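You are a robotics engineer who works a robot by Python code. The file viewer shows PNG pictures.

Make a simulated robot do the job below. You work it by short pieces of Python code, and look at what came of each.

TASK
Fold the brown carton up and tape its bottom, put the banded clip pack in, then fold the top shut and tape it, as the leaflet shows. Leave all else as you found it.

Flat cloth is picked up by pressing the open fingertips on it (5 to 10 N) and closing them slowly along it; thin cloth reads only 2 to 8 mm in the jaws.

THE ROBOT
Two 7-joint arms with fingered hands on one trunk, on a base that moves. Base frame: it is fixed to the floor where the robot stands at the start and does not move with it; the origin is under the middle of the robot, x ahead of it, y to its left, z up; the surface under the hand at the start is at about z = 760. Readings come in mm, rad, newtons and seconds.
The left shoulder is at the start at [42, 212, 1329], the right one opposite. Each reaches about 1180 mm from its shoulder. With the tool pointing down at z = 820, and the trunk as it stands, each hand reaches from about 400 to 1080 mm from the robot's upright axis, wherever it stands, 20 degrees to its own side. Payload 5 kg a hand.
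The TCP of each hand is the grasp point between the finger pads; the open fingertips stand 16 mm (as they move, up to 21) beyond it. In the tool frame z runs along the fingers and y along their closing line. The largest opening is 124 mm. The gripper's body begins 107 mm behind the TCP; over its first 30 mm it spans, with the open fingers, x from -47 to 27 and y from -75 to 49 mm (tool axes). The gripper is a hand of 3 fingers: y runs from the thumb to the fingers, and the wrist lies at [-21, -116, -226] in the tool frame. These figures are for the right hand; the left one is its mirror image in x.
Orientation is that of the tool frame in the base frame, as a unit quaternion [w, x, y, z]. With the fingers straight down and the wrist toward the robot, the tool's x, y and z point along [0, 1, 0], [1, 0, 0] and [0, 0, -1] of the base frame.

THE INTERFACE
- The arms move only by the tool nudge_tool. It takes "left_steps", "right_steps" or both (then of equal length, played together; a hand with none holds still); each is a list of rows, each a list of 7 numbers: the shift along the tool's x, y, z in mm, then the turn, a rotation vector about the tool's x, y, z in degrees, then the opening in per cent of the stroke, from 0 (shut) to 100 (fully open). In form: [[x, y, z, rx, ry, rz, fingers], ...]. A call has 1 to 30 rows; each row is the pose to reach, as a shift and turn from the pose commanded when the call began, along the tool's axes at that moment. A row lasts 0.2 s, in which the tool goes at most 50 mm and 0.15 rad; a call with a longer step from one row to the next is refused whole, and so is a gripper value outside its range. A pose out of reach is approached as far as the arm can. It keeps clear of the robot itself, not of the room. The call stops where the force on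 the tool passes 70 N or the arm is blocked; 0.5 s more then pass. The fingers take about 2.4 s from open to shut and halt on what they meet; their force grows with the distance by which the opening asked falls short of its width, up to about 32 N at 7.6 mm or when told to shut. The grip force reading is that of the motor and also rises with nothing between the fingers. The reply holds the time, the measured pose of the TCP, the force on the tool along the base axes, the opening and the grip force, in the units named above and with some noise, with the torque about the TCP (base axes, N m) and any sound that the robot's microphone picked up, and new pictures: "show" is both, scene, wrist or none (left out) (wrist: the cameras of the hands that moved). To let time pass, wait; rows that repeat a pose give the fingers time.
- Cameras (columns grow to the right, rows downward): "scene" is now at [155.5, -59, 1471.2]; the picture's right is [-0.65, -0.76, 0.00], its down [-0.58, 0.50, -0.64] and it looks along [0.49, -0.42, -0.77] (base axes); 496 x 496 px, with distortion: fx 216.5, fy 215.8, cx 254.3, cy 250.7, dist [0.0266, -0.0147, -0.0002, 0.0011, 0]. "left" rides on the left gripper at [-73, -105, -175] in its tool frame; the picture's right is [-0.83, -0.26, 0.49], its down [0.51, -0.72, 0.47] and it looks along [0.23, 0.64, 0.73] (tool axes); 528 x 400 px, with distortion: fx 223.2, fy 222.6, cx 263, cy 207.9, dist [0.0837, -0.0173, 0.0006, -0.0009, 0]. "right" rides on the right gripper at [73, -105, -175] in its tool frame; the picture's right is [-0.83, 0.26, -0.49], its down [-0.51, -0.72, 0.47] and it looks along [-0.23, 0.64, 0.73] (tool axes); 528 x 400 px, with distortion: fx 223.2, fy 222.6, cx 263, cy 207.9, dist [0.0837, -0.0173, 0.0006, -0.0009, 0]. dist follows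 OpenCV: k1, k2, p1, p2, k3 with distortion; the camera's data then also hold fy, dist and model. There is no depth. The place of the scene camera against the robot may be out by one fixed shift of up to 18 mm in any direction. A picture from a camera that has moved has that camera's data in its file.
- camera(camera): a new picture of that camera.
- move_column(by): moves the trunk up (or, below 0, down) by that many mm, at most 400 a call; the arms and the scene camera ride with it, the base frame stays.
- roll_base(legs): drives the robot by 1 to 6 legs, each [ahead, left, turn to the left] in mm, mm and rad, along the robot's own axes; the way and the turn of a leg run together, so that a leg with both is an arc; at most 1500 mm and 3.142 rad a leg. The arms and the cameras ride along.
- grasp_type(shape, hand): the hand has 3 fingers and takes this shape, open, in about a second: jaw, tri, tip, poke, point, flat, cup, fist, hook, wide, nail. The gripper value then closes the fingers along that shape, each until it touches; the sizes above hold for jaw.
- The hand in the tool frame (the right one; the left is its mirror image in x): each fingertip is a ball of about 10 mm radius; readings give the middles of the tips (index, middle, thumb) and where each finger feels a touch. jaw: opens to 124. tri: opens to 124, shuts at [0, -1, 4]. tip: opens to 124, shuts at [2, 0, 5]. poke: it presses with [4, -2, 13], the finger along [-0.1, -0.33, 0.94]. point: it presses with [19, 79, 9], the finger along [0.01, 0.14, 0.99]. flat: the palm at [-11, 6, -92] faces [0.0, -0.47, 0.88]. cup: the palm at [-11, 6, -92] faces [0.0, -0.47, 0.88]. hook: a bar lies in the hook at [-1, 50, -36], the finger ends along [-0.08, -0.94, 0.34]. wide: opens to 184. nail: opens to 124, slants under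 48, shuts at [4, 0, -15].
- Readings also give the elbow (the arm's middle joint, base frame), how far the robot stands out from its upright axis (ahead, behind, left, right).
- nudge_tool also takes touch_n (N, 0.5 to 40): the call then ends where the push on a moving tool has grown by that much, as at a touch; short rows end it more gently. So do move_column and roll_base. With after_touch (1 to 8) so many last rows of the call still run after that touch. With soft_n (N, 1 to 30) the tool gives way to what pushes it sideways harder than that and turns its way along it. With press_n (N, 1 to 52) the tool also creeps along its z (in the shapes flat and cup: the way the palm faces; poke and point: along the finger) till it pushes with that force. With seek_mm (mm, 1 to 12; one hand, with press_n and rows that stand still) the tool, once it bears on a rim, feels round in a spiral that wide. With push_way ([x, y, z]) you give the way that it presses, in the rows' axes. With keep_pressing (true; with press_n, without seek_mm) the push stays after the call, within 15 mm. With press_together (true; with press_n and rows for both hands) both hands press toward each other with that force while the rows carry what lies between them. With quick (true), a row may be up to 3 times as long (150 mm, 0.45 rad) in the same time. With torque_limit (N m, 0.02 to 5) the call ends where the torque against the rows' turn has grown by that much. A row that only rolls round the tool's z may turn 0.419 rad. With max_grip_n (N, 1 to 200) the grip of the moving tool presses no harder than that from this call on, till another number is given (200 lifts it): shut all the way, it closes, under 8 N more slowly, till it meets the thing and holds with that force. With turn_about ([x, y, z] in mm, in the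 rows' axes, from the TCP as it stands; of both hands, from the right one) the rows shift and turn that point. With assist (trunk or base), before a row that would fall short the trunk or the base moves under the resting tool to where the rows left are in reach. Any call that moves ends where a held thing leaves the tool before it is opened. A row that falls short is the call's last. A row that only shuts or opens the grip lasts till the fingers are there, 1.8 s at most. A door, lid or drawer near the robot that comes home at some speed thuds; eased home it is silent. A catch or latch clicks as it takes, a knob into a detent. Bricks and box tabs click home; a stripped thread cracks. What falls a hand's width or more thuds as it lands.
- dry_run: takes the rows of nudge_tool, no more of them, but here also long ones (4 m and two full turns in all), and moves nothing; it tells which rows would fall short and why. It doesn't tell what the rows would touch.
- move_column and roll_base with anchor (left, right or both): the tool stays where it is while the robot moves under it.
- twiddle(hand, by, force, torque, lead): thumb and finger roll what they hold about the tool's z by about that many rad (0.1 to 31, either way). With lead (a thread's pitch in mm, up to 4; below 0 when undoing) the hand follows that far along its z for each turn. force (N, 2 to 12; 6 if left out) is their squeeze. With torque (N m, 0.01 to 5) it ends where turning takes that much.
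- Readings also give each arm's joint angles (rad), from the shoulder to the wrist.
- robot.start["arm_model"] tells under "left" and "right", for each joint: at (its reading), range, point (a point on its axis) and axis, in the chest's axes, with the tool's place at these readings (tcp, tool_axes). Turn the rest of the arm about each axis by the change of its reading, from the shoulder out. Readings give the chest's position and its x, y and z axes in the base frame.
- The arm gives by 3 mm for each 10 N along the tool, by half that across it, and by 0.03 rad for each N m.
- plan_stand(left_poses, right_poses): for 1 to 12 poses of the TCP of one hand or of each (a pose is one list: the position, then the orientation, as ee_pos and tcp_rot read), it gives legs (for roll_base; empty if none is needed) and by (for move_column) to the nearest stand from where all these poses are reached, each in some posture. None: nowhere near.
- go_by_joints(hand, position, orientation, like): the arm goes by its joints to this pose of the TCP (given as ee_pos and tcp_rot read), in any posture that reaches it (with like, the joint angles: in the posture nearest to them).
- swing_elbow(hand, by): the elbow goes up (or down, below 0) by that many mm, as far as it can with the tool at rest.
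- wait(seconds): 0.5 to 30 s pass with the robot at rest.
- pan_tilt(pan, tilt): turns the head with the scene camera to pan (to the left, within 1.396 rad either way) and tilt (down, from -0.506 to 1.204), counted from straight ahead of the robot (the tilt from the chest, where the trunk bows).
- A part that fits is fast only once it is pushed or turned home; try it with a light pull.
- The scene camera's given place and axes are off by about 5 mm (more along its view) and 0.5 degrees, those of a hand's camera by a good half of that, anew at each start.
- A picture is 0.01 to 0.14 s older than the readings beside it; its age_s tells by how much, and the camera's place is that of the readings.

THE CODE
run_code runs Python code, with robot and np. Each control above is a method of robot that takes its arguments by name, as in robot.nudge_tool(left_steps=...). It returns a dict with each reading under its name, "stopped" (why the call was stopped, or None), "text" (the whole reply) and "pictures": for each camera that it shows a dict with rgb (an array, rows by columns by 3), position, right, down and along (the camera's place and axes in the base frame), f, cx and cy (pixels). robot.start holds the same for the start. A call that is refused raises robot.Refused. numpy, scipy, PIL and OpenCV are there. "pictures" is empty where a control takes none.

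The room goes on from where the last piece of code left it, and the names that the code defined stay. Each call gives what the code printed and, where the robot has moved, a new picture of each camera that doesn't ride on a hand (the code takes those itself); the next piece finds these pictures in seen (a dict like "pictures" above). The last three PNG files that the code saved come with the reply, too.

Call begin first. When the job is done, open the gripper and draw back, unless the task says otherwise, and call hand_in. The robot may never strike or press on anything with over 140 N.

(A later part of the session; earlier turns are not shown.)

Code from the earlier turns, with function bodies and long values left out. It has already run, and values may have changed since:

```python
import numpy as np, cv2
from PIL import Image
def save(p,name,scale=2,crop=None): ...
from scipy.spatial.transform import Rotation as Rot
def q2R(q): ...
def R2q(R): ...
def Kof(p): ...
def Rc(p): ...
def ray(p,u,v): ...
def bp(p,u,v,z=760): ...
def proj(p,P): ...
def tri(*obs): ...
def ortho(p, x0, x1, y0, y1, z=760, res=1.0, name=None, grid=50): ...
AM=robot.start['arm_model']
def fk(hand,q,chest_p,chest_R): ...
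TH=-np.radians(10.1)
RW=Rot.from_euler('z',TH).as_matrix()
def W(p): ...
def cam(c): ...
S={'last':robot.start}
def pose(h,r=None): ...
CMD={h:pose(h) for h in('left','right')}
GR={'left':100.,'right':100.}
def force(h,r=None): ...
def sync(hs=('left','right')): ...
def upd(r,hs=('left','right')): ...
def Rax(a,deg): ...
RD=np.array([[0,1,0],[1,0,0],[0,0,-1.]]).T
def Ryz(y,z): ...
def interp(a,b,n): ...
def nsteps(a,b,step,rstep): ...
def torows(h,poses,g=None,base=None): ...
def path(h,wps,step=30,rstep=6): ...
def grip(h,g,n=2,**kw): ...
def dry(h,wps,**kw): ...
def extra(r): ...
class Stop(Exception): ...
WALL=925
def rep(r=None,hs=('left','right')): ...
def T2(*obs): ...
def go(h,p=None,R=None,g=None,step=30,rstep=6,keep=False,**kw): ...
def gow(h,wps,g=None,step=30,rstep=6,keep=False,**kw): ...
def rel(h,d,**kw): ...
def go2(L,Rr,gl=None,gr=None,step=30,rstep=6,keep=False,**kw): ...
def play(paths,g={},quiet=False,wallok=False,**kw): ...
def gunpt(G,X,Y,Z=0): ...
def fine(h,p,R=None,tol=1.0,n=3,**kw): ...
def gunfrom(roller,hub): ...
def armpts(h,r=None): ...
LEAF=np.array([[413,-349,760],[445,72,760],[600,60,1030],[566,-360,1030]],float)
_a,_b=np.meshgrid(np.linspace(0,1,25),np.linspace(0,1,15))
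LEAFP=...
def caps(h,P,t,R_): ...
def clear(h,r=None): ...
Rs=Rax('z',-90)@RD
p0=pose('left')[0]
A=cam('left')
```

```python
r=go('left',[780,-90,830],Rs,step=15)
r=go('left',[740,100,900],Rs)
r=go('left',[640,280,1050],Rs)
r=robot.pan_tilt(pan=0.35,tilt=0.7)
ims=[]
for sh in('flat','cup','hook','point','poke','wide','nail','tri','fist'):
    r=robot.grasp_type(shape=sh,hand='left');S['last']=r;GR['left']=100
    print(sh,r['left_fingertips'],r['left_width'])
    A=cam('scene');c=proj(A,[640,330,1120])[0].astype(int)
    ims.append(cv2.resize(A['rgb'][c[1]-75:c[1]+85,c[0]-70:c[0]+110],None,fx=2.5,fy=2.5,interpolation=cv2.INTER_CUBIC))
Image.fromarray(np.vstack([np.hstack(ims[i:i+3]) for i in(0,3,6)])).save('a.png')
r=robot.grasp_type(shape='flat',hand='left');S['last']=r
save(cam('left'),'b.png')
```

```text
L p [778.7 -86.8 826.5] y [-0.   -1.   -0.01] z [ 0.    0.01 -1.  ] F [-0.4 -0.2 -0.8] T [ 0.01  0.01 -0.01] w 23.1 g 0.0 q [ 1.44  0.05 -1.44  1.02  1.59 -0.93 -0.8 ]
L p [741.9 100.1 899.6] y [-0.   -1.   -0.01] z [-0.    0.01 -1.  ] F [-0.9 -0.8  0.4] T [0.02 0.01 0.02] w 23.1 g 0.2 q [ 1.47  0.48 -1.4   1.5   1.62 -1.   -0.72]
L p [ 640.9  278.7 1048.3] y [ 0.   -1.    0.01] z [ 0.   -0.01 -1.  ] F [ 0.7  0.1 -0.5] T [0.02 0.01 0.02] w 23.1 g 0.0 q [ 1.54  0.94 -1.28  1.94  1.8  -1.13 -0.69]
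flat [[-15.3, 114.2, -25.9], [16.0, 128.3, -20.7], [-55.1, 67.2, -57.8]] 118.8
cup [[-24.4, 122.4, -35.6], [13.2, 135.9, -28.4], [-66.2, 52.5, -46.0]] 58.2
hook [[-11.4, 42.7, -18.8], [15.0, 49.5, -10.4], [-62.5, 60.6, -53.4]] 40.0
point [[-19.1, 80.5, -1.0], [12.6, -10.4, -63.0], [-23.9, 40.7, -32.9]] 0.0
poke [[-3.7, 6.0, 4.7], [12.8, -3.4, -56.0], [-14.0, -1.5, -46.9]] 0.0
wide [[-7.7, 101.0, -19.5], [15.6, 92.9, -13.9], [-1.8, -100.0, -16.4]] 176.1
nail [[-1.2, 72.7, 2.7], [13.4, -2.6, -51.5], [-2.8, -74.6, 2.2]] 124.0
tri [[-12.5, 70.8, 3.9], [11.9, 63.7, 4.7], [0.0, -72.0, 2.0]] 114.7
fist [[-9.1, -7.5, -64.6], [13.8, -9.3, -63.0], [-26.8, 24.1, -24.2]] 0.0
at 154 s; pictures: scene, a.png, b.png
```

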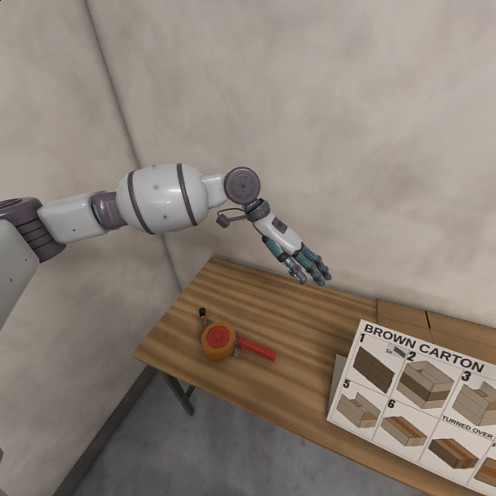

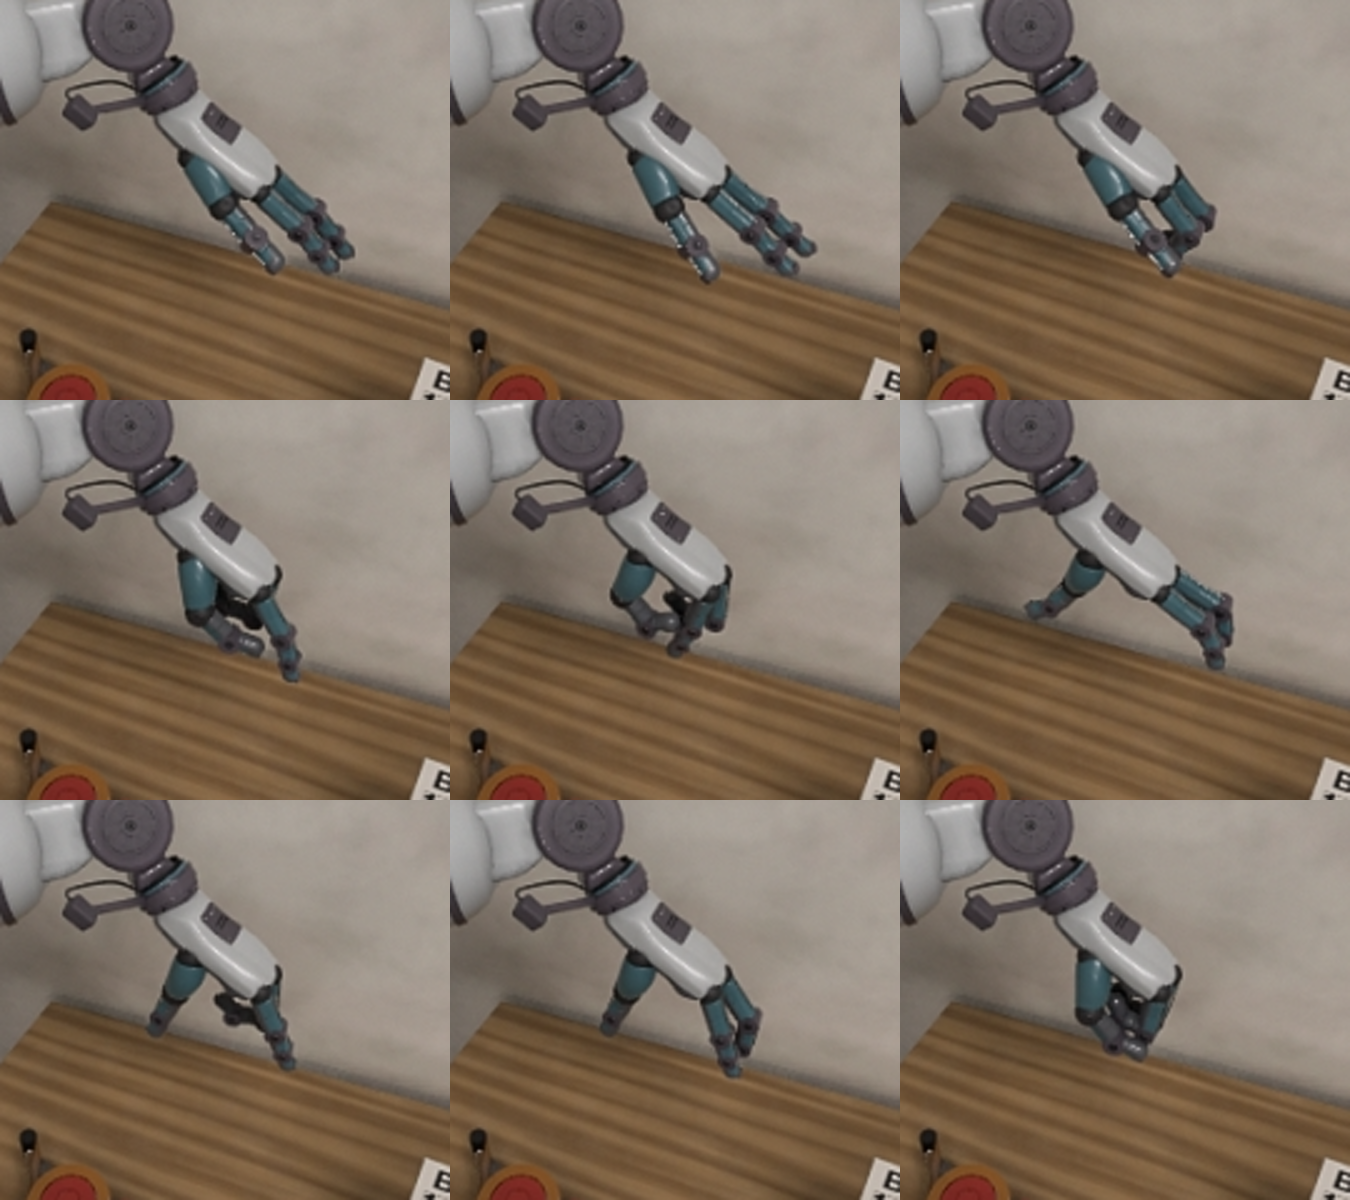

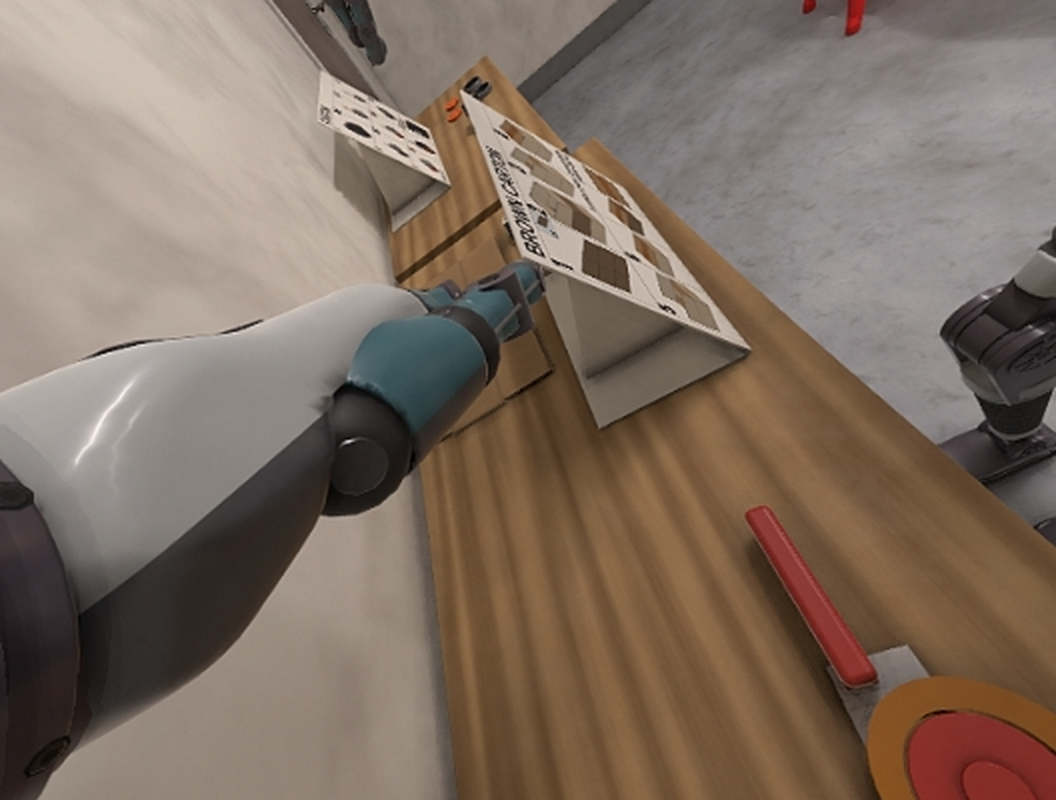

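```python
r=robot.wait(seconds=0.5);S['last']=r;print(r['left_fingertips'])
def tipw(h,i,r=None):
    r=r or S['last'];p,R=pose(h,r);return p+R@np.array(r[h+'_fingertips'][i])
def hold(h,n=6,**kw):
    return play({h:[CMD[h]]*n},**kw)
Rf=Ryz([0,-np.cos(np.radians(8)),np.sin(np.radians(8))],[0,-np.sin(np.radians(8)),-np.cos(np.radians(8))])
tm=np.array(r['left_fingertips'][1])
def at(ptool,pw,R): return np.array(pw,float)-R@np.array(ptool,float)
r=go('left',at(tm,[795,100,900],Rf),Rf)
r=go('left',at(tm,[795,-160,820],Rf),Rf,step=20);print(clear('left'))
r=go('left',at(tm,[795,-160,770],Rf),Rf,step=5,touch_n=3)
r=hold('left',8,press_n=6,push_way=[float(x) for x in Rf.T@[0,0,-1]])
for i in range(3):
    r=rel('left',[0,8,0],step=2)
A=cam('left');save(A,'a.png')
```

```text
[[-15.9, 118.6, -30.3], [14.2, 130.4, -23.9], [-52.2, 68.5, -57.2]]
L p [779.2 226.1 860.8] y [ 0.   -0.99  0.13] z [-0.   -0.13 -0.99] F [ 0.3 -0.1  0.5] T [ 0.01 -0.02  0.  ] w 0.0 g 0.1 q [ 1.36  0.62 -1.29  1.36  1.87 -1.02 -1.13]
L p [780.8 -34.5 781. ] y [ 0.   -0.99  0.14] z [ 0.   -0.14 -0.99] F [-0.3 -1.1 -0.4] T [ 0.02  0.01 -0.01] w 0.0 g 0.0 q [ 1.33  0.17 -1.37  1.04  1.72 -0.85 -1.02]
{'leaf': 108, 'wall': 75, 'lwall': 479, 'table': 92}
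L p [782.1 -33.6 734.4] y [ 0.   -0.99  0.15] z [ 0.01 -0.15 -0.99] F [-0.1 -0.8  1.6] T [-0.19 -0.02  0.03] w 0.0 g 0.1 q [ 1.28  0.12 -1.36  0.93  1.75 -0.84 -1.14]
  >> left_touch: [-, [14.1, 130.9, -16.9], -] | stopped in row 11 (left hand): the force on the tool changed by as much as was asked; the commanded pose now lies on the row's line, as far along as the tool got
L p [784.3 -33.2 732.6] y [-0.   -0.99  0.16] z [ 0.   -0.16 -0.99] F [-0.6 -0.2  5. ] T [-0.66 -0.1  -0.06] w 0.0 g 0.1 q [ 1.27  0.12 -1.35  0.92  1.76 -0.84 -1.17]
  >> left_touch: [-, [15.2, 130.5, -17.7], -]
L p [781.9 -27.7 731.6] y [-0.   -0.99  0.16] z [ 0.   -0.16 -0.99] F [ 1.1 -2.4  6.2] T [-0.58 -0.05  0.03] w 0.0 g 0.0 q [ 1.26  0.13 -1.34  0.93  1.76 -0.84 -1.17]
  >> left_touch: [-, [15.0, 131.2, -18.0], -]
L p [781.6 -18.5 734.8] y [-0.   -0.99  0.16] z [ 0.   -0.16 -0.99] F [-0.9 -2.2  6.2] T [-0.63 -0.09 -0.07] w 0.0 g 0.1 q [ 1.26  0.15 -1.34  0.94  1.76 -0.84 -1.17]
  >> left_touch: [-, [13.4, 128.5, -16.3], -]
L p [783.1  -9.9 731.8] y [-0.   -0.99  0.16] z [ 0.   -0.16 -0.99] F [ 1.3 -2.5  4.7] T [-0.61 -0.09 -0.02] w 0.0 g 0.2 q [ 1.26  0.16 -1.33  0.96  1.76 -0.85 -1.17]
  >> left_touch: [-, [15.1, 130.2, -16.7], -]
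at 168 s; pictures: scene, a.png
```

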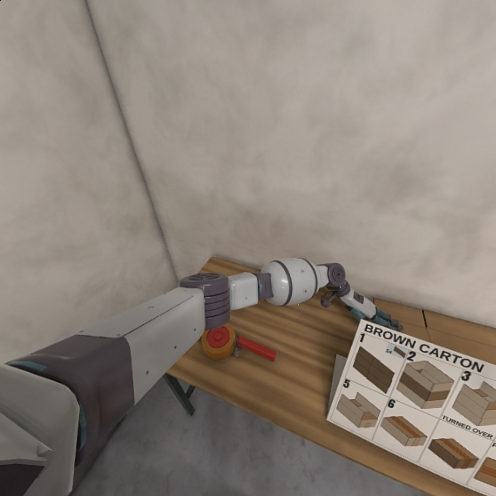

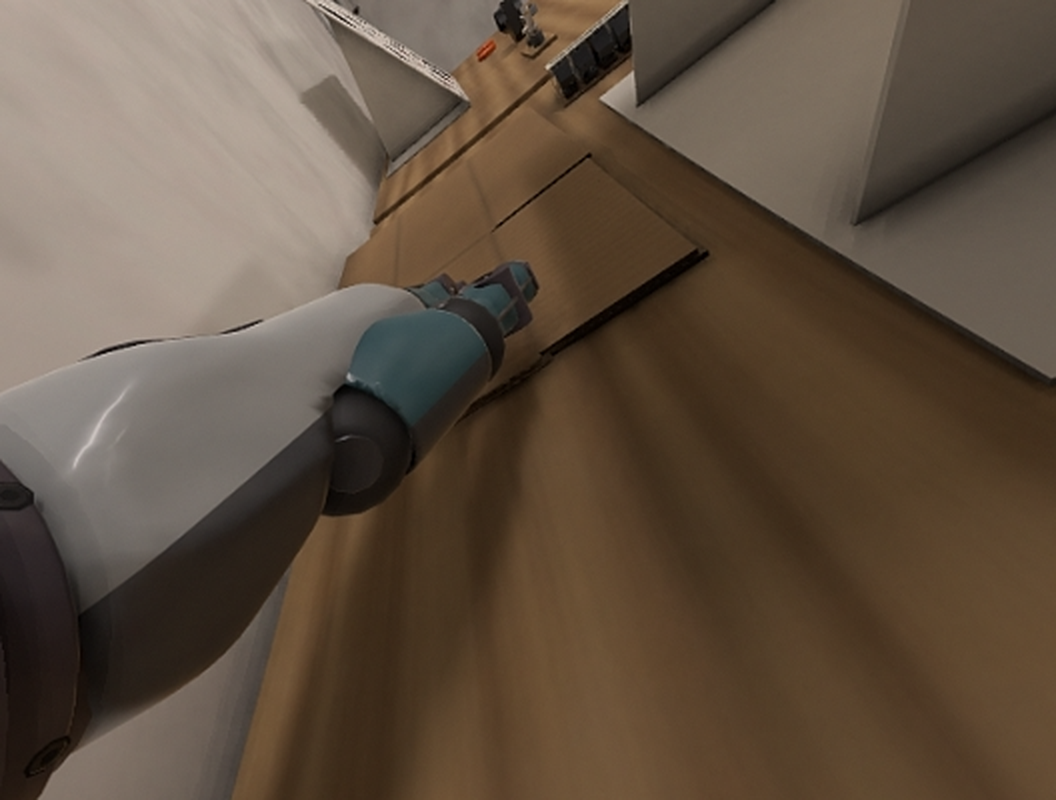

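```python
print(bp(A,706/2,254/2,762),bp(A,590/2,155/2,771))
r=rel('left',[-3,40,0],step=5)
B=cam('left');save(B,'a.png')
Image.fromarray(np.vstack([ortho(p,600,950,-520,100,765,0.8,None,50) for p in (A,B)])).save('b.png')
```

```text
[652.911 -61.234 762.   ] [ 652.278 -228.114  771.   ]
L p [779.2  28.3 733.7] y [ 0.   -0.99  0.16] z [ 0.   -0.16 -0.99] F [-0.8 -2.   3.2] T [-0.47 -0.05  0.01] w 0.0 g 0.0 q [ 1.25  0.24 -1.34  1.03  1.78 -0.85 -1.18]
  >> left_touch: [-, [14.4, 130.2, -15.9], -]
at 171 s; pictures: scene, a.png, b.png
```

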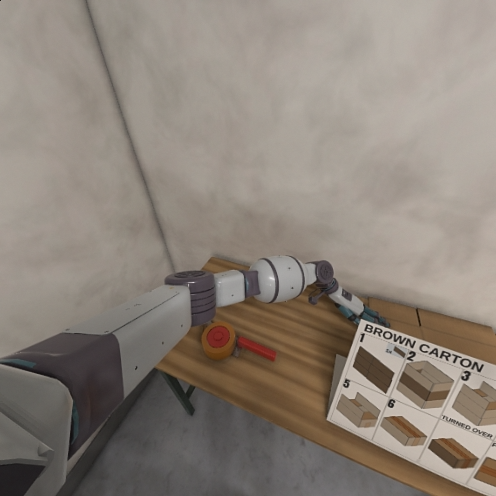

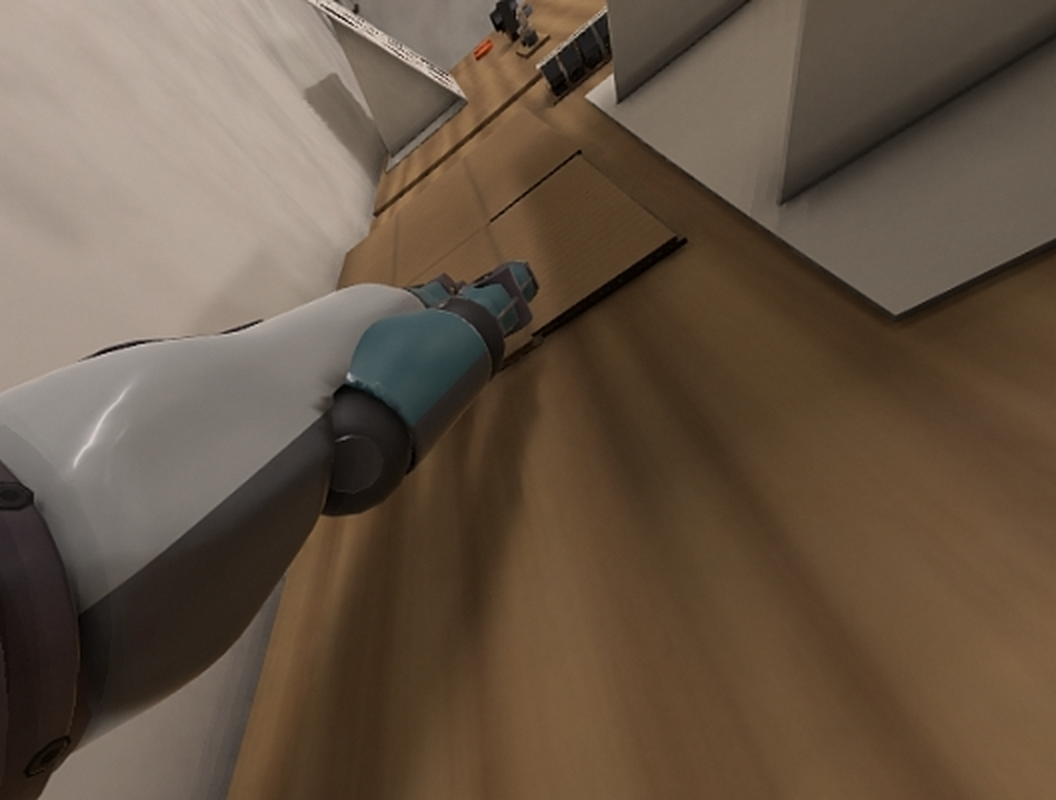

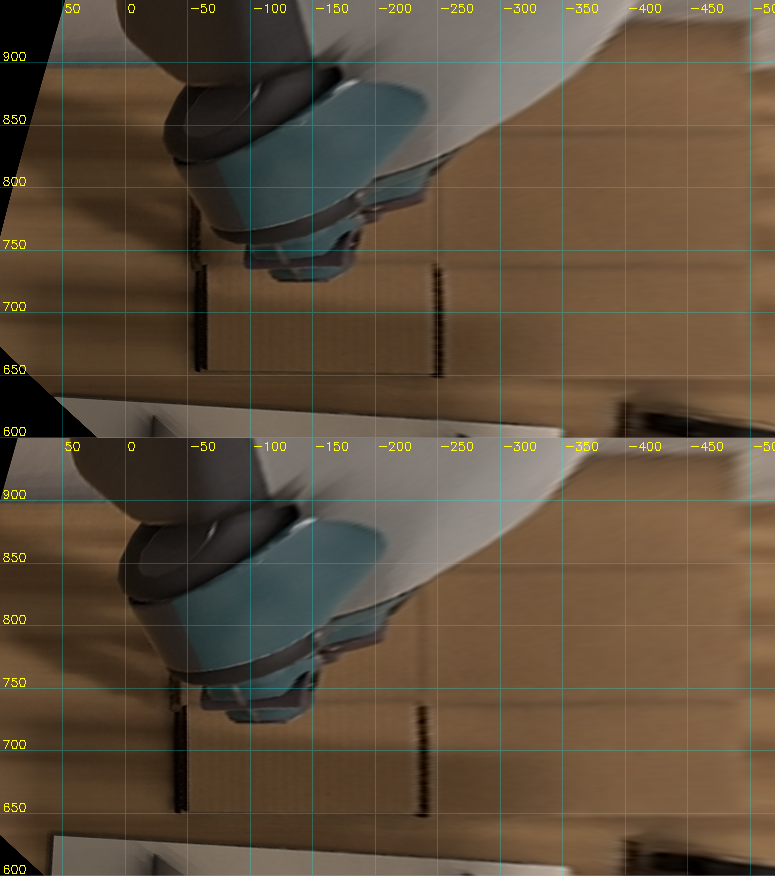

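```python
pw=[float(x) for x in Rf.T@[0,0,-1]]
r=go('left',at(tm,[795,-100,800],Rf),Rf,step=15)
r=go('left',at(tm,[795,-190,800],Rf),Rf,step=20);print(clear('left'))
r=go('left',at(tm,[795,-190,770],Rf),Rf,step=5,touch_n=3)
r=hold('left',8,press_n=14,push_way=pw)
A=cam('left')
r=rel('left',[-3,60,0],step=5,press_n=14,push_way=pw)
B=cam('left')
Image.fromarray(np.vstack([ortho(p,600,950,-520,100,765,0.8,None,50) for p in (A,B)])).save('b.png')
```

```text
L p [780.7  26.2 756.1] y [-0.   -0.99  0.12] z [-0.   -0.12 -0.99] F [-1.3  0.6 -0.1] T [-0.05 -0.01  0.03] w 0.0 g 0.0 q [ 1.29  0.25 -1.36  1.07  1.73 -0.87 -1.09]
L p [779.3 -61.  756.7] y [-0.   -0.99  0.14] z [-0.   -0.14 -0.99] F [0.5 0.8 0. ] T [-0.02 -0.02 -0.02] w 0.0 g 0.1 q [ 1.3   0.09 -1.36  0.94  1.72 -0.85 -1.07]
{'leaf': 90, 'wall': 75, 'lwall': 513, 'table': 68}
L p [781.5 -62.7 737.8] y [-0.   -0.99  0.15] z [ 0.   -0.15 -0.99] F [ 0.2 -0.1  0.2] T [-0.17  0.02 -0.01] w 0.0 g 0.1 q [ 1.28  0.06 -1.34  0.88  1.72 -0.84 -1.13]
  >> left_touch: [-, [15.2, 130.9, -15.8], -] | stopped in row 6 (left hand): the force on the tool changed by as much as was asked; the commanded pose now lies on the row's line, as far along as the tool got
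L p [782.  -64.5 728.4] y [-0.   -0.98  0.19] z [ 0.01 -0.19 -0.98] F [-1.4  1.4 11.9] T [-1.53 -0.16 -0.04] w 118.8 g 0.1 q [ 1.25  0.06 -1.3   0.85  1.75 -0.84 -1.21]
  >> left_touch: [[-16.1, 117.0, -21.8], [14.8, 132.0, -20.0], -]
L p [778.7  -9.3 729.5] y [-0.01 -0.98  0.19] z [ 0.01 -0.19 -0.98] F [ 0.7 -5.8 15.9] T [-1.61 -0.19  0.03] w 118.8 g 0.1 q [ 1.22  0.17 -1.27  0.96  1.74 -0.86 -1.21]
  >> left_touch: [-, [15.5, 130.1, -17.9], -]
at 180 s; pictures: scene, b.png
```

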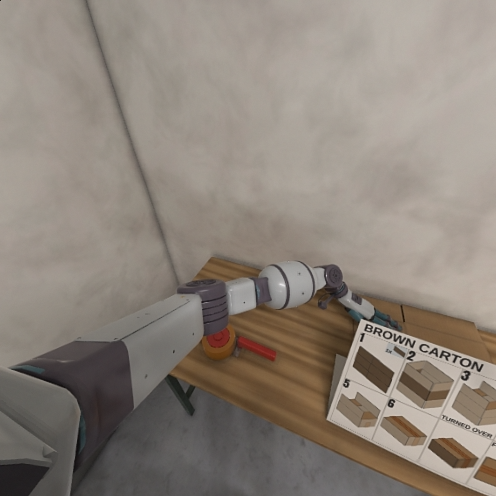

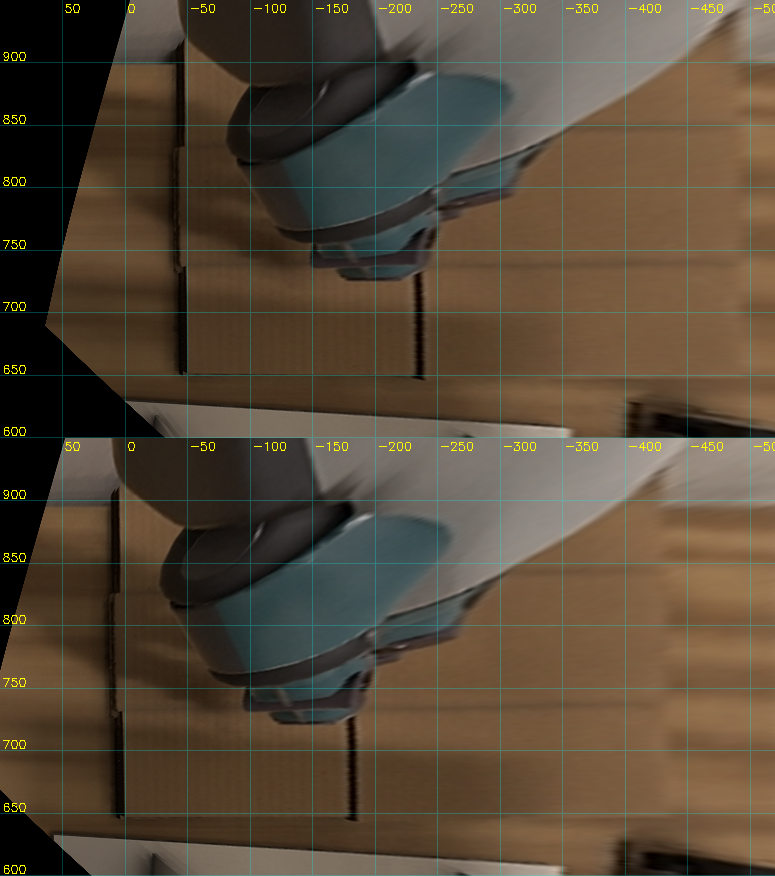

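```python
r=rel('left',[2,140,0],step=7,press_n=15,push_way=pw)
A=cam('left')
r=robot.pan_tilt(pan=0.1,tilt=0.8);B=W(r['pictures']['scene'])
Image.fromarray(np.vstack([ortho(p,550,950,-450,400,765,0.8,None,50) for p in (A,B)])).save('b.png')
```

```text
L p [780.9 132.4 730.2] y [-0.01 -0.98  0.19] z [ 0.01 -0.19 -0.98] F [-0.1 -5.3 13.6] T [-1.44 -0.21 -0.11] w 0.0 g 0.1 q [ 1.17  0.38 -1.18  1.09  1.77 -0.96 -1.3 ]
  >> left_touch: [-, [14.5, 129.6, -16.8], -]
at 186 s; pictures: scene, b.png
```

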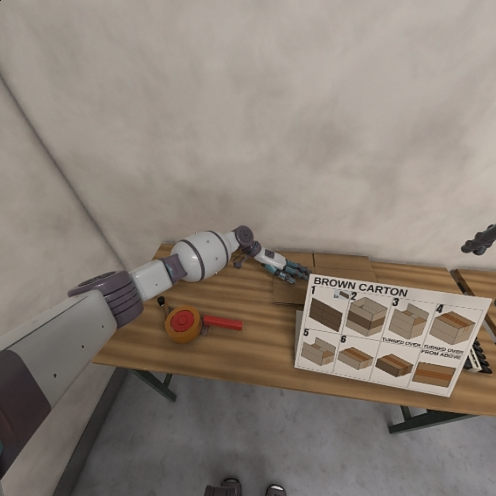

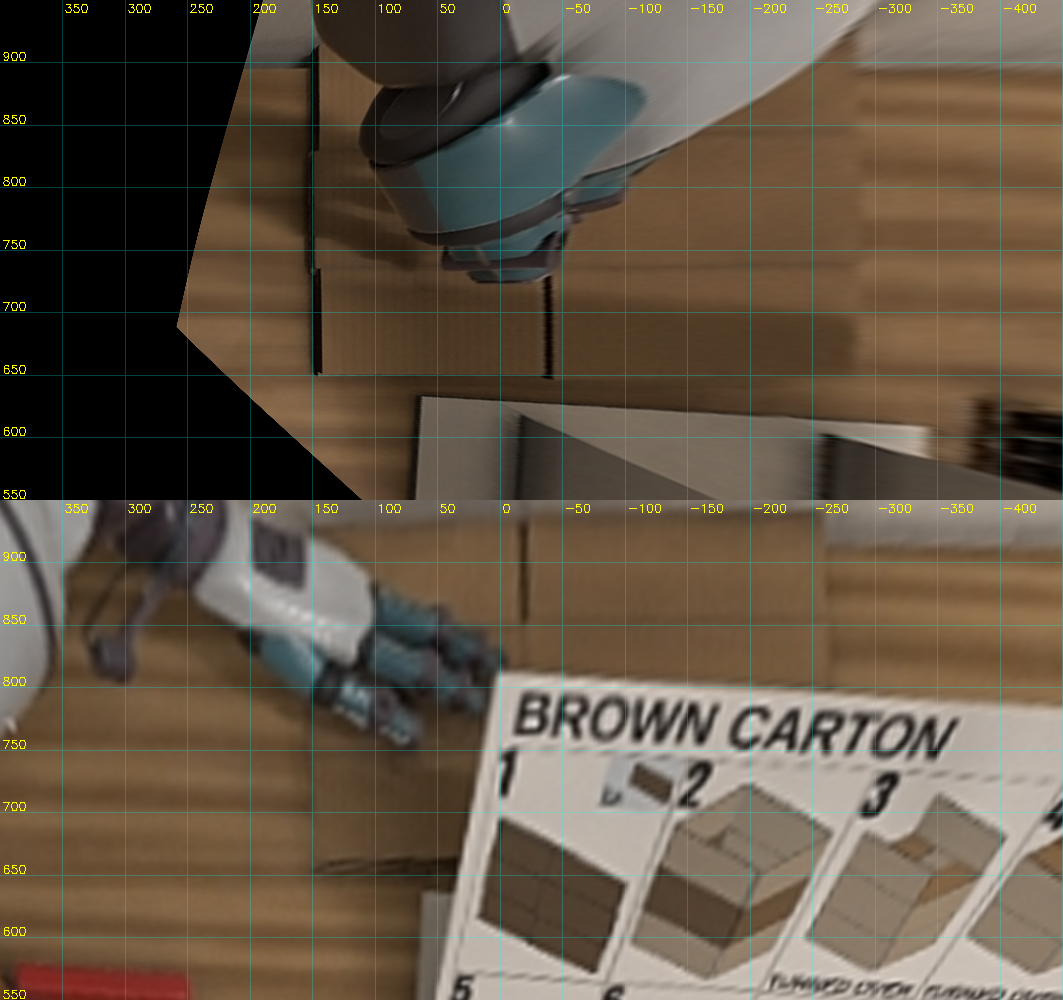

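```python
r=rel('left',[0,200,0],step=7,press_n=15,push_way=pw);print(clear('left'))
r=rel('left',[0,100,0],step=7,press_n=15,push_way=pw);c=clear('left');print(c)
if c['lwall']>170:
    r=rel('left',[0,100,0],step=7,press_n=15,push_way=pw);print(clear('left'))
r=rel('left',[-10,0,80],step=15)
A=cam('left')
r=robot.pan_tilt(pan=0.25,tilt=0.8);B=W(r['pictures']['scene'])
Image.fromarray(np.vstack([ortho(p,550,950,-100,750,765,0.8,None,50) for p in (A,B)])).save('b.png')
```

```text
L p [782.1 330.9 730.7] y [-0.01 -0.98  0.19] z [ 0.01 -0.2  -0.98] F [ 1.  -4.9 15. ] T [-1.63 -0.19 -0.08] w 0.0 g 0.1 q [ 1.1   0.58 -1.02  1.06  1.87 -1.14 -1.53]
  >> left_touch: [-, [15.2, 130.0, -16.8], -]
{'leaf': 359, 'wall': 76, 'lwall': 288, 'table': 40}
L p [781.3 430.4 729.1] y [-0.01 -0.98  0.19] z [ 0.01 -0.19 -0.98] F [-0.7 -4.6 13.4] T [-1.55 -0.21 -0.1 ] w 0.0 g 0.0 q [ 1.1   0.64 -0.96  0.95  1.9  -1.26 -1.67]
  >> left_touch: [-, [14.4, 131.1, -18.4], -]
{'leaf': 440, 'wall': 76, 'lwall': 263, 'table': 40}
L p [780.9 531.  731.5] y [-0.01 -0.98  0.19] z [ 0.01 -0.19 -0.98] F [ 0.1 -5.4 15. ] T [-1.65 -0.19 -0.06] w 0.0 g 0.1 q [ 1.12  0.65 -0.89  0.75  1.92 -1.4  -1.84]
  >> left_touch: [-, [15.0, 128.9, -17.1], -]
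{'leaf': 525, 'wall': 77, 'lwall': 212, 'table': 39}
L p [770.9 531.9 799.5] y [-0.   -0.99  0.14] z [ 0.   -0.14 -0.99] F [-0.3  0.6  1.1] T [ 0.02  0.01 -0.01] w 0.0 g 0.1 q [ 1.13  0.78 -0.9   1.02  1.89 -1.38 -1.64]
at 202 s; pictures: scene, b.png
```

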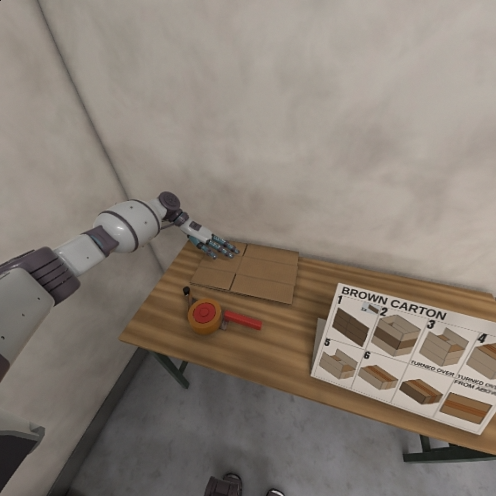

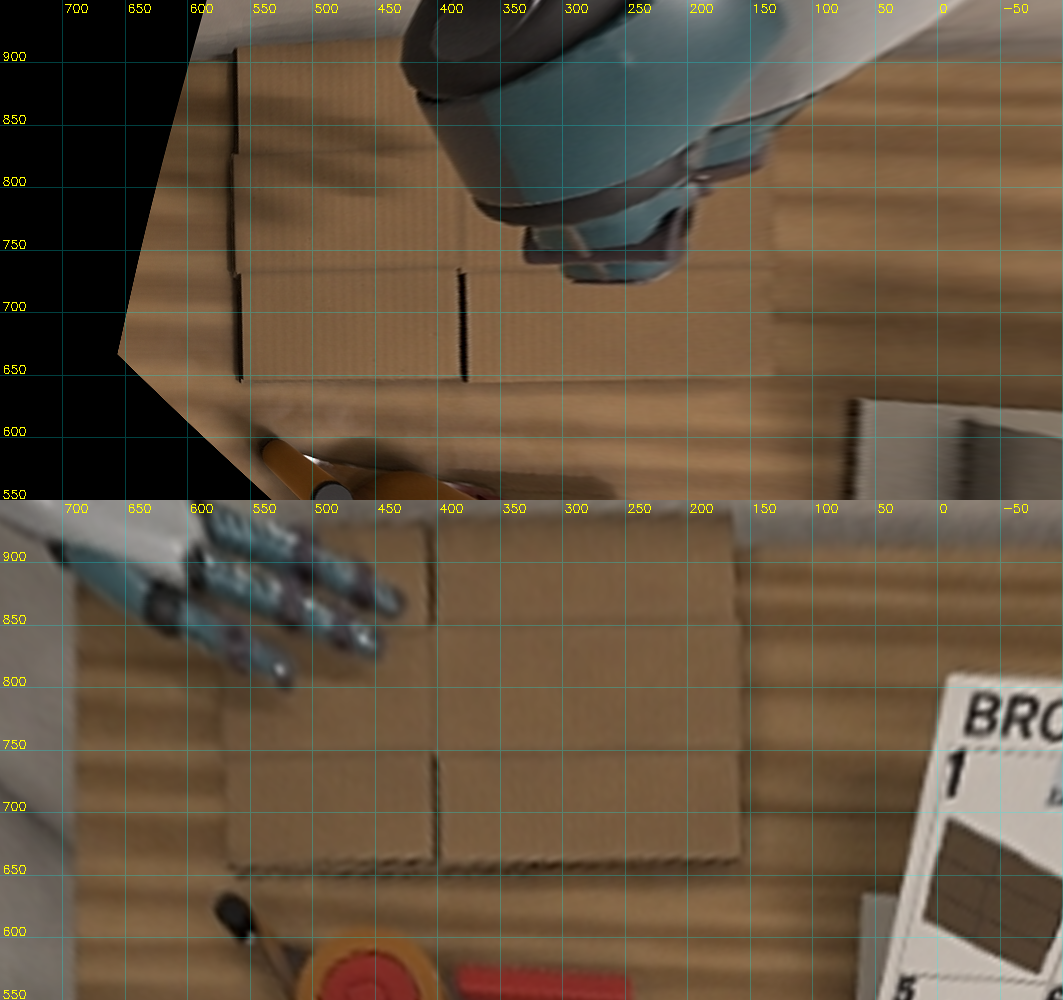

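```python
r=go('left',[640,420,1000],Rax('z',-45)@RD)
r=robot.grasp_type(shape='jaw',hand='left');S['last']=r
r=go('left',[620,300,1100],RD)
r=robot.pan_tilt(pan=0.9,tilt=0.9);B=W(r['pictures']['scene']);save(B,'a.png')
ortho(B,-300,1100,300,1400,0,1.5,'b.png',100)
```

```text
L p [638.6 419.  997.4] y [ 0.71 -0.71 -0.  ] z [ 0.  0. -1.] F [-0.2  0.3  0.3] T [0.01 0.01 0.01] w 0.0 g 0.0 q [ 1.1   1.2  -0.91  2.1   1.3  -0.99  0.01]
L p [ 620.2  299.7 1103.5] y [1. 0. 0.] z [ 0. -0. -1.] F [-0.4 -0.2  0. ] T [-0.03 -0.02 -0.03] w 117.0 g 0.1 q [ 1.3   0.85 -0.93  2.35  0.79 -1.74  1.15]
at 210 s; pictures: scene, a.png, b.png
```

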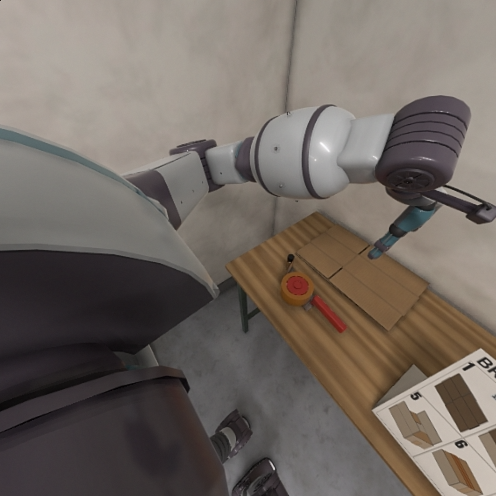

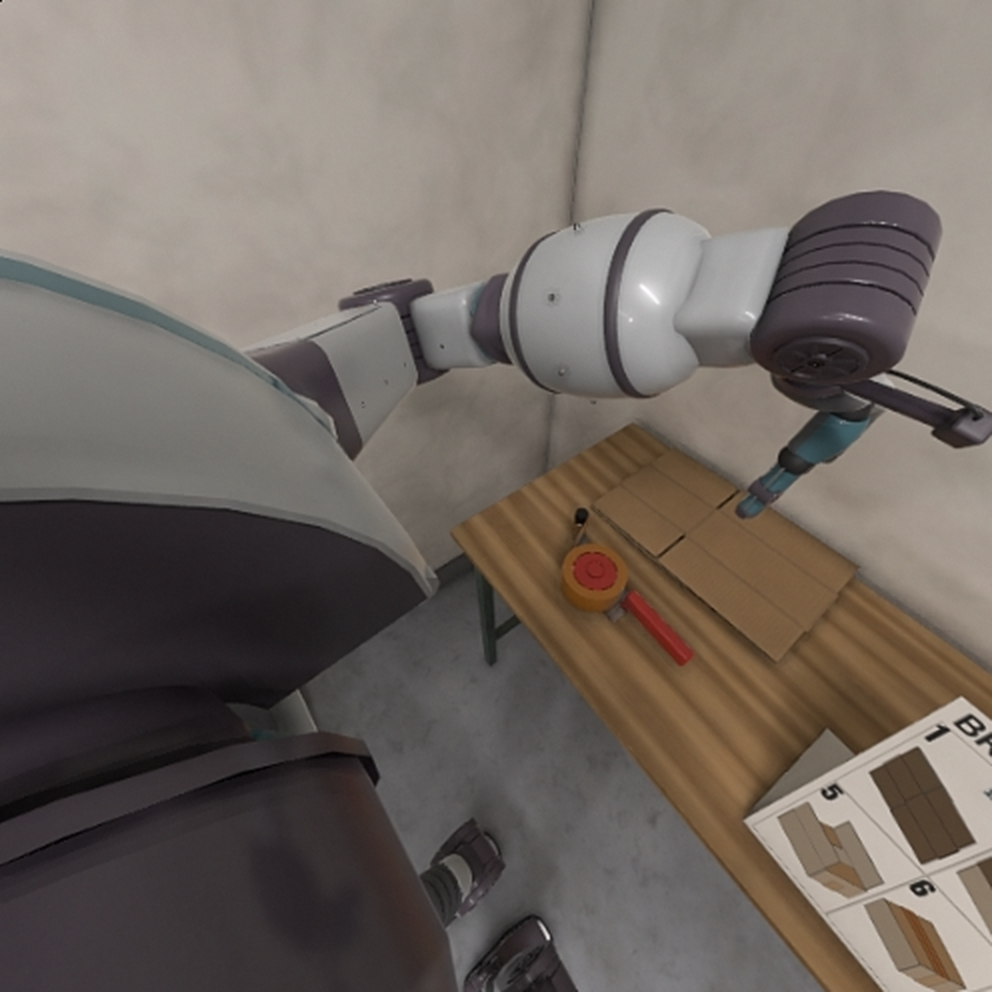

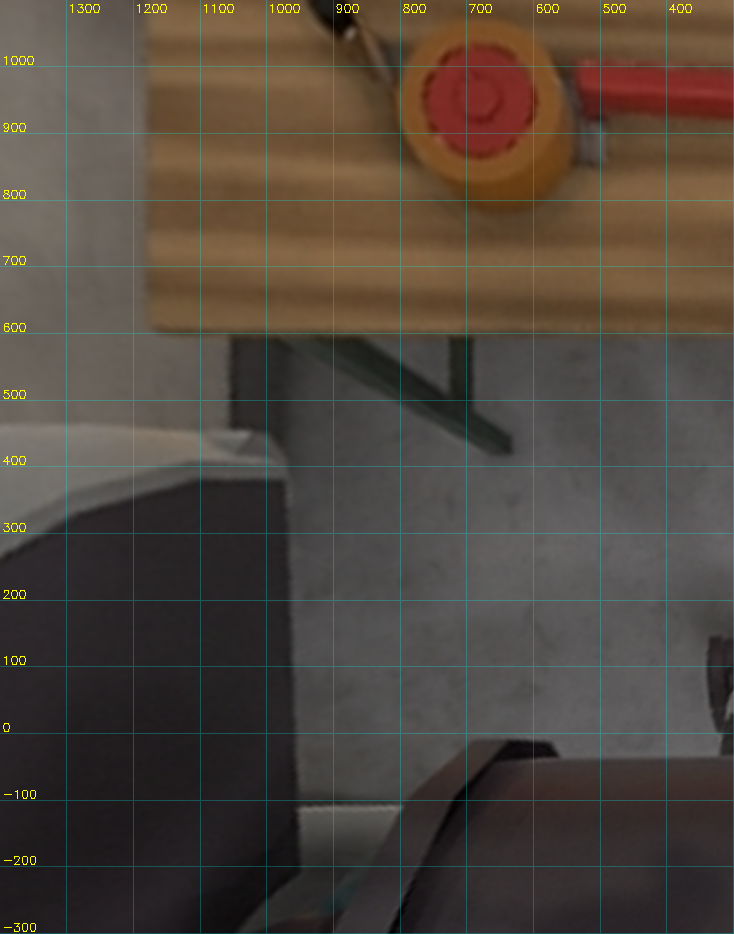

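```python
for uv in((591/2,50/2),(577/2,180/2),(549/2,450/2)):
    o,d=ray(B,*uv);print(o+d*(925-o[0])/d[0])
print(robot.wait(seconds=0.5)['text'])
from scipy.optimize import least_squares
def chestW(r=None,base=None,dz=0):
    r=r or S['last'];cp=RW.T@np.array(r['chest position']);C=RW.T@np.array(r['chest axes']).T
    if base is not None:
        b=RW.T@np.r_[r['robot x, y, heading'][:2],0];cp=cp+np.r_[np.array(base)-b[:2],0]
    return cp+[0,0,dz],C.T
def ik(h,p,R,q0=None,ch=None,w=0.02):
    ch=ch or chestW();q0=np.array(S['last'][h+'_joint angles'] if q0 is None else q0,float)
    lo,hi=np.array(AM[h]['range']).T;lo=lo+0.04;hi=hi-0.04
    def f(q):
        P,A,t,R_=fk(h,q,*ch);return np.r_[(t-p)/100,Rot.from_matrix(R.T@R_).as_rotvec()*2,w*(q-q0)]
    s=least_squares(f,np.clip(q0,lo+1e-3,hi-1e-3),bounds=(lo,hi))
    P,A,t,R_=fk(h,s.x,*ch)
    return s.x,np.linalg.norm(t-p),np.degrees(Rot.from_matrix(R.T@R_).magnitude())
LW=975
def clearq(h,q,ch=None):
    P,A,t,R_=fk(h,q,*(ch or chestW()));pts,rad=caps(h,P,t,R_)
    d=np.linalg.norm(pts[:,None]-LEAFP[None],axis=2).min(1)-rad
    m=pts[:,0]>389-rad
    return dict(leaf=round(d.min()),wall=round((WALL-pts[:,0]-rad).min()),lwall=round((LW-pts[:,1]-rad).min()),table=round((pts[:,2]-rad-760)[m].min()) if m.any() else 999,elbow=P[3].round())
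def clear(h): return clearq(h,S['last'][h+'_joint angles'])
print(clear('left'),clear('right'),chestW())
```

```text
[ 925.     965.232 1365.256]
[ 925.     966.2   1185.712]
[925.    965.232 437.023]
time: 212.2
left_ee_pos: [663.2, 185.9, 1103.2]
left_tcp_rot: [0.001, 0.766, 0.642, 0.002]
left_contact_force: [0.4, 0.5, -0.3]
left_mean force: [0.21, 0.39, 0.18]
left_wrist_torque: [0.02, -0.04, -0.04]
left_width: 117.0
left_grip_force: 0.0
left_shape: jaw
left_fingertips: [[-7.6, 69.4, 4.3], [15.6, 70.9, 5.0], [-0.3, -72.0, 1.6]]
left_joint angles: [1.299, 0.852, -0.927, 2.351, 0.794, -1.745, 1.152]
left_elbow: [492.4, 635.7, 1169.7]
right_ee_pos: [494.1, -353.8, 1128.9]
right_tcp_rot: [-0.001, 0.816, 0.578, 0.0]
right_contact_force: [0.0, -0.4, -0.7]
right_mean force: [-0.3, -0.18, -0.21]
right_wrist_torque: [-0.02, 0.02, 0.0]
right_width: 123.9
right_grip_force: 0.0
right_shape: jaw
right_fingertips: [[9.7, 70.6, 4.3], [-16.2, 72.2, 5.4], [-0.2, -71.7, 1.7]]
right_joint angles: [0.225, 2.436, -0.372, 2.405, 0.85, -0.405, 1.7]
right_elbow: [84.9, -400.0, 1680.0]
trunk travel left (down, up): [-515.0, 49.0]
robot x, y, heading: [71.0, 143.5, -0.16]
stands out: [672.0, 260.0, 644.0, 624.0]
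chest position: [95.1, 140.1, 1335.9]
chest axes: [[0.9433, -0.1532, -0.2946], [0.1604, 0.9871, 0.0], [0.2908, -0.0472, 0.9556]]
head pan, tilt: [0.901, 0.902]
stops so far: 5, the hardest at 83 N
{'leaf': 270, 'wall': 281, 'lwall': 199, 'table': 340, 'elbow': array([ 373.,  711., 1165.])} {'leaf': 178, 'wall': 353, 'lwall': 968, 'table': 443, 'elbow': array([ 154., -377., 1682.])} (array([  67.57 ,  153.833, 1335.1  ]), array([[ 0.956,  0.014, -0.294],
       [-0.015,  1.   , -0.   ],
       [ 0.294,  0.005,  0.956]]))
at 212 s; pictures: scene
```

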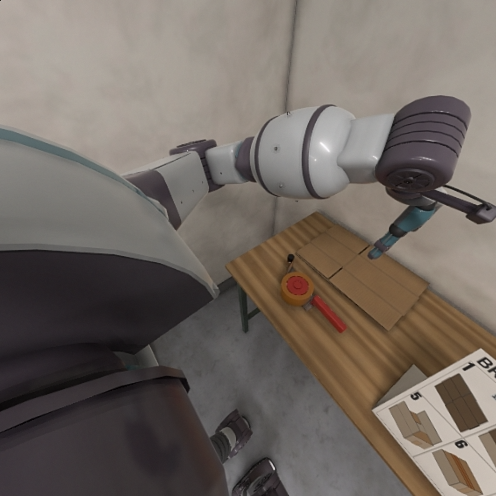

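```python
LW=965
r=robot.pan_tilt(pan=0.3,tilt=0.85)
r=go('left',[540,490,950],RD);print(clear('left'))
A=cam('left');ortho(A,430,640,220,580,812,0.35,'b.png',50)
```

```text
L p [538.3 491.5 951. ] y [ 1. -0. -0.] z [-0. -0. -1.] F [-0.1  1.  -0.3] T [ 0.01 -0.04  0.01] w 117.0 g 0.0 q [ 0.84  1.45 -0.93  2.4   0.63 -1.05  1.14]
{'leaf': 386, 'wall': 360, 'lwall': 61, 'table': 266, 'elbow': array([ 139.,  839., 1269.])}
at 219 s; pictures: scene, b.png
```

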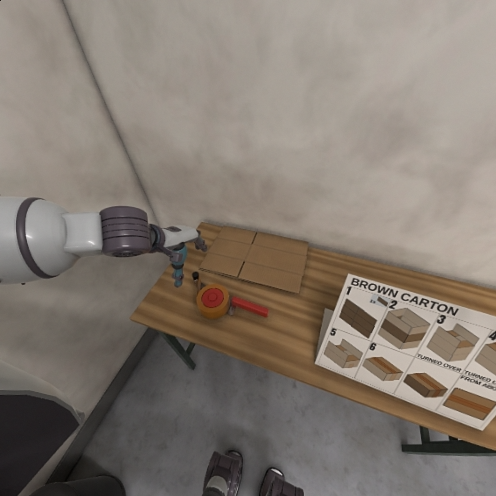

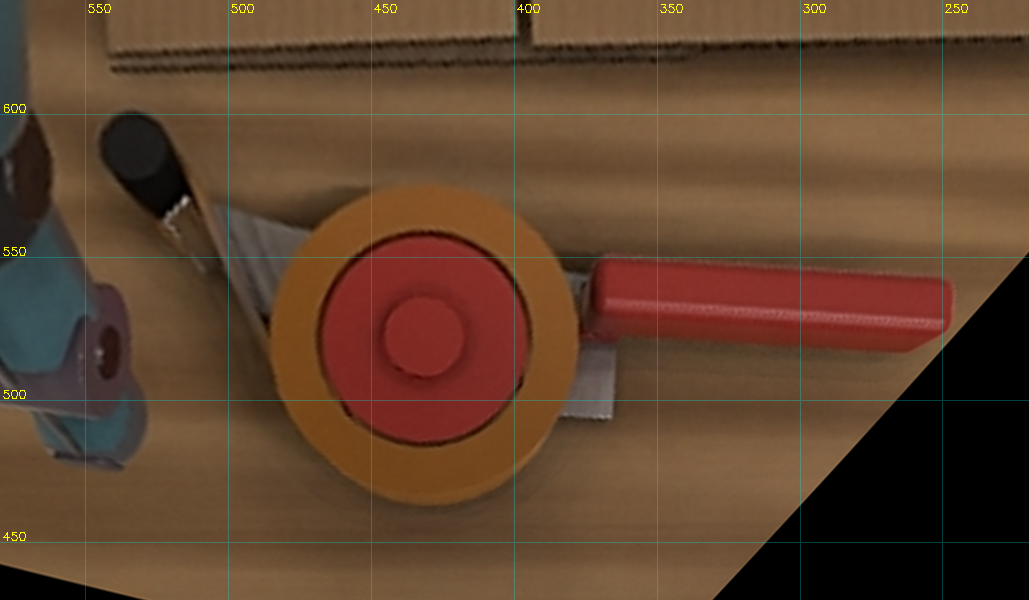

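```python
GUARD={'leaf':25,'lwall':25,'wall':15,'table':5}
def predict(h,ps,every=3):
    q=np.array(S['last'][h+'_joint angles']);ch=chestW();worst={k:999 for k in GUARD};err=0
    idx=list(range(every-1,len(ps),every))
    if not idx or idx[-1]!=len(ps)-1: idx.append(len(ps)-1)
    for i in idx:
        q,e,ea=ik(h,ps[i][0],ps[i][1],q,ch);c=clearq(h,q,ch);err=max(err,e,ea*3)
        for k in worst: worst[k]=min(worst[k],c[k])
    return worst,err,q
_play0=play
def play(paths,g={},quiet=False,guard=True,**kw):
    if guard:
        for h,ps in paths.items():
            w,err,q=predict(h,ps);c0=clear(h)
            bad=[k for k in GUARD if w[k]<GUARD[k] and w[k]<c0[k]-3]
            if bad or err>12: raise Stop(f'guard {h} {w} ik err {err:.1f} q {q.round(2)}')
    r=_play0(paths,g,quiet,**kw)
    for h in paths:
        c=clear(h)
        if c['leaf']<60 or c['lwall']<70 or c['wall']<40 or c['table']<20: print('   clearance',h,c)
    return r
def basepose():
    b=S['last']['robot x, y, heading'];return (RW.T@np.r_[b[:2],0])[:2],b[2]-TH
def drive(u,v,yaw=0,**kw):
    (b,hd)=basepose();d=np.array([u,v])-b;c,s=np.cos(hd),np.sin(hd)
    legs=[]
    if np.linalg.norm(d)>3: legs.append([float(c*d[0]+s*d[1]),float(-s*d[0]+c*d[1]),0])
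    if abs(np.radians(yaw)-hd)>0.03: legs.append([0,0,float(np.radians(yaw)-hd)])
    r=robot.roll_base(legs=legs,**kw);upd(r);b,hd=basepose();print('base',b.round(),np.degrees(hd).round(1),r['stopped'],extra(r));return r
r=drive(-50,155,0)
GUN=gunfrom((589,533.5),(522,431.5));print(GUN)
pg=gunpt(GUN,103.6,61.7);Rg=Rax('z',-25)@Ryz(-GUN['Y'],[0,0,-1]);pg=pg-Rg[:,0]*2
r=go('left',pg+[0,0,70],Rg);r=grip('left',80);r=grip('left',100)
fine('left',pg+[0,0,55],Rg)
r=go('left',pg+[0,0,10],Rg,step=8,touch_n=4)
print(clear('left'))
```

```text
base [-49. 152.] 0.7 None ['stops so far: 5, the hardest at 83 N']
{'o': array([588.201, 532.283, 785.   ]), 'X': array([-0.044, -0.999,  0.   ]), 'Y': array([-0.999,  0.044,  0.   ])}
L p [518.7 429.  854. ] y [ 0.89 -0.46  0.  ] z [ 0.  0. -1.] F [-0.4  0.2  0.3] T [-0.03  0.    0.04] w 117.0 g 0.0 q [ 0.89  1.19 -1.03  2.1   0.8  -0.81  0.5 ]
L p [519.2 429.1 853.7] y [ 0.89 -0.46  0.  ] z [ 0.  0. -1.] F [-0.5  0.1  0.6] T [-0.   -0.04 -0.03] w 99.0 g 0.1 q [ 0.89  1.19 -1.03  2.1   0.8  -0.81  0.5 ]
L p [519.1 429.1 853.7] y [ 0.89 -0.46  0.  ] z [ 0.  0. -1.] F [ 0.2  0.3 -0.2] T [-0.01 -0.    0.  ] w 116.4 g 0.0 q [ 0.89  1.19 -1.03  2.1   0.8  -0.81  0.5 ]
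L p [519.8 431.5 840.3] y [ 0.89 -0.46  0.  ] z [ 0.  0. -1.] F [-0.2 -0.   1. ] T [ 0.01 -0.01 -0.02] w 116.4 g 0.0 q [ 0.88  1.18 -1.03  2.08  0.78 -0.79  0.49]
L p [520.5 429.4 795.7] y [ 0.89 -0.46  0.  ] z [ 0.  0. -1.] F [-0.5 -0.8  0.6] T [ 0.01  0.02 -0.01] w 116.4 g 0.2 q [ 0.85  1.14 -1.07  2.02  0.72 -0.74  0.51]
  >> left_touch: [-, -, [-1.3, -55.6, -17.9]]
{'leaf': 336, 'wall': 374, 'lwall': 108, 'table': 109, 'elbow': array([ 116.,  792., 1143.])}
at 237 s; pictures: scene
```

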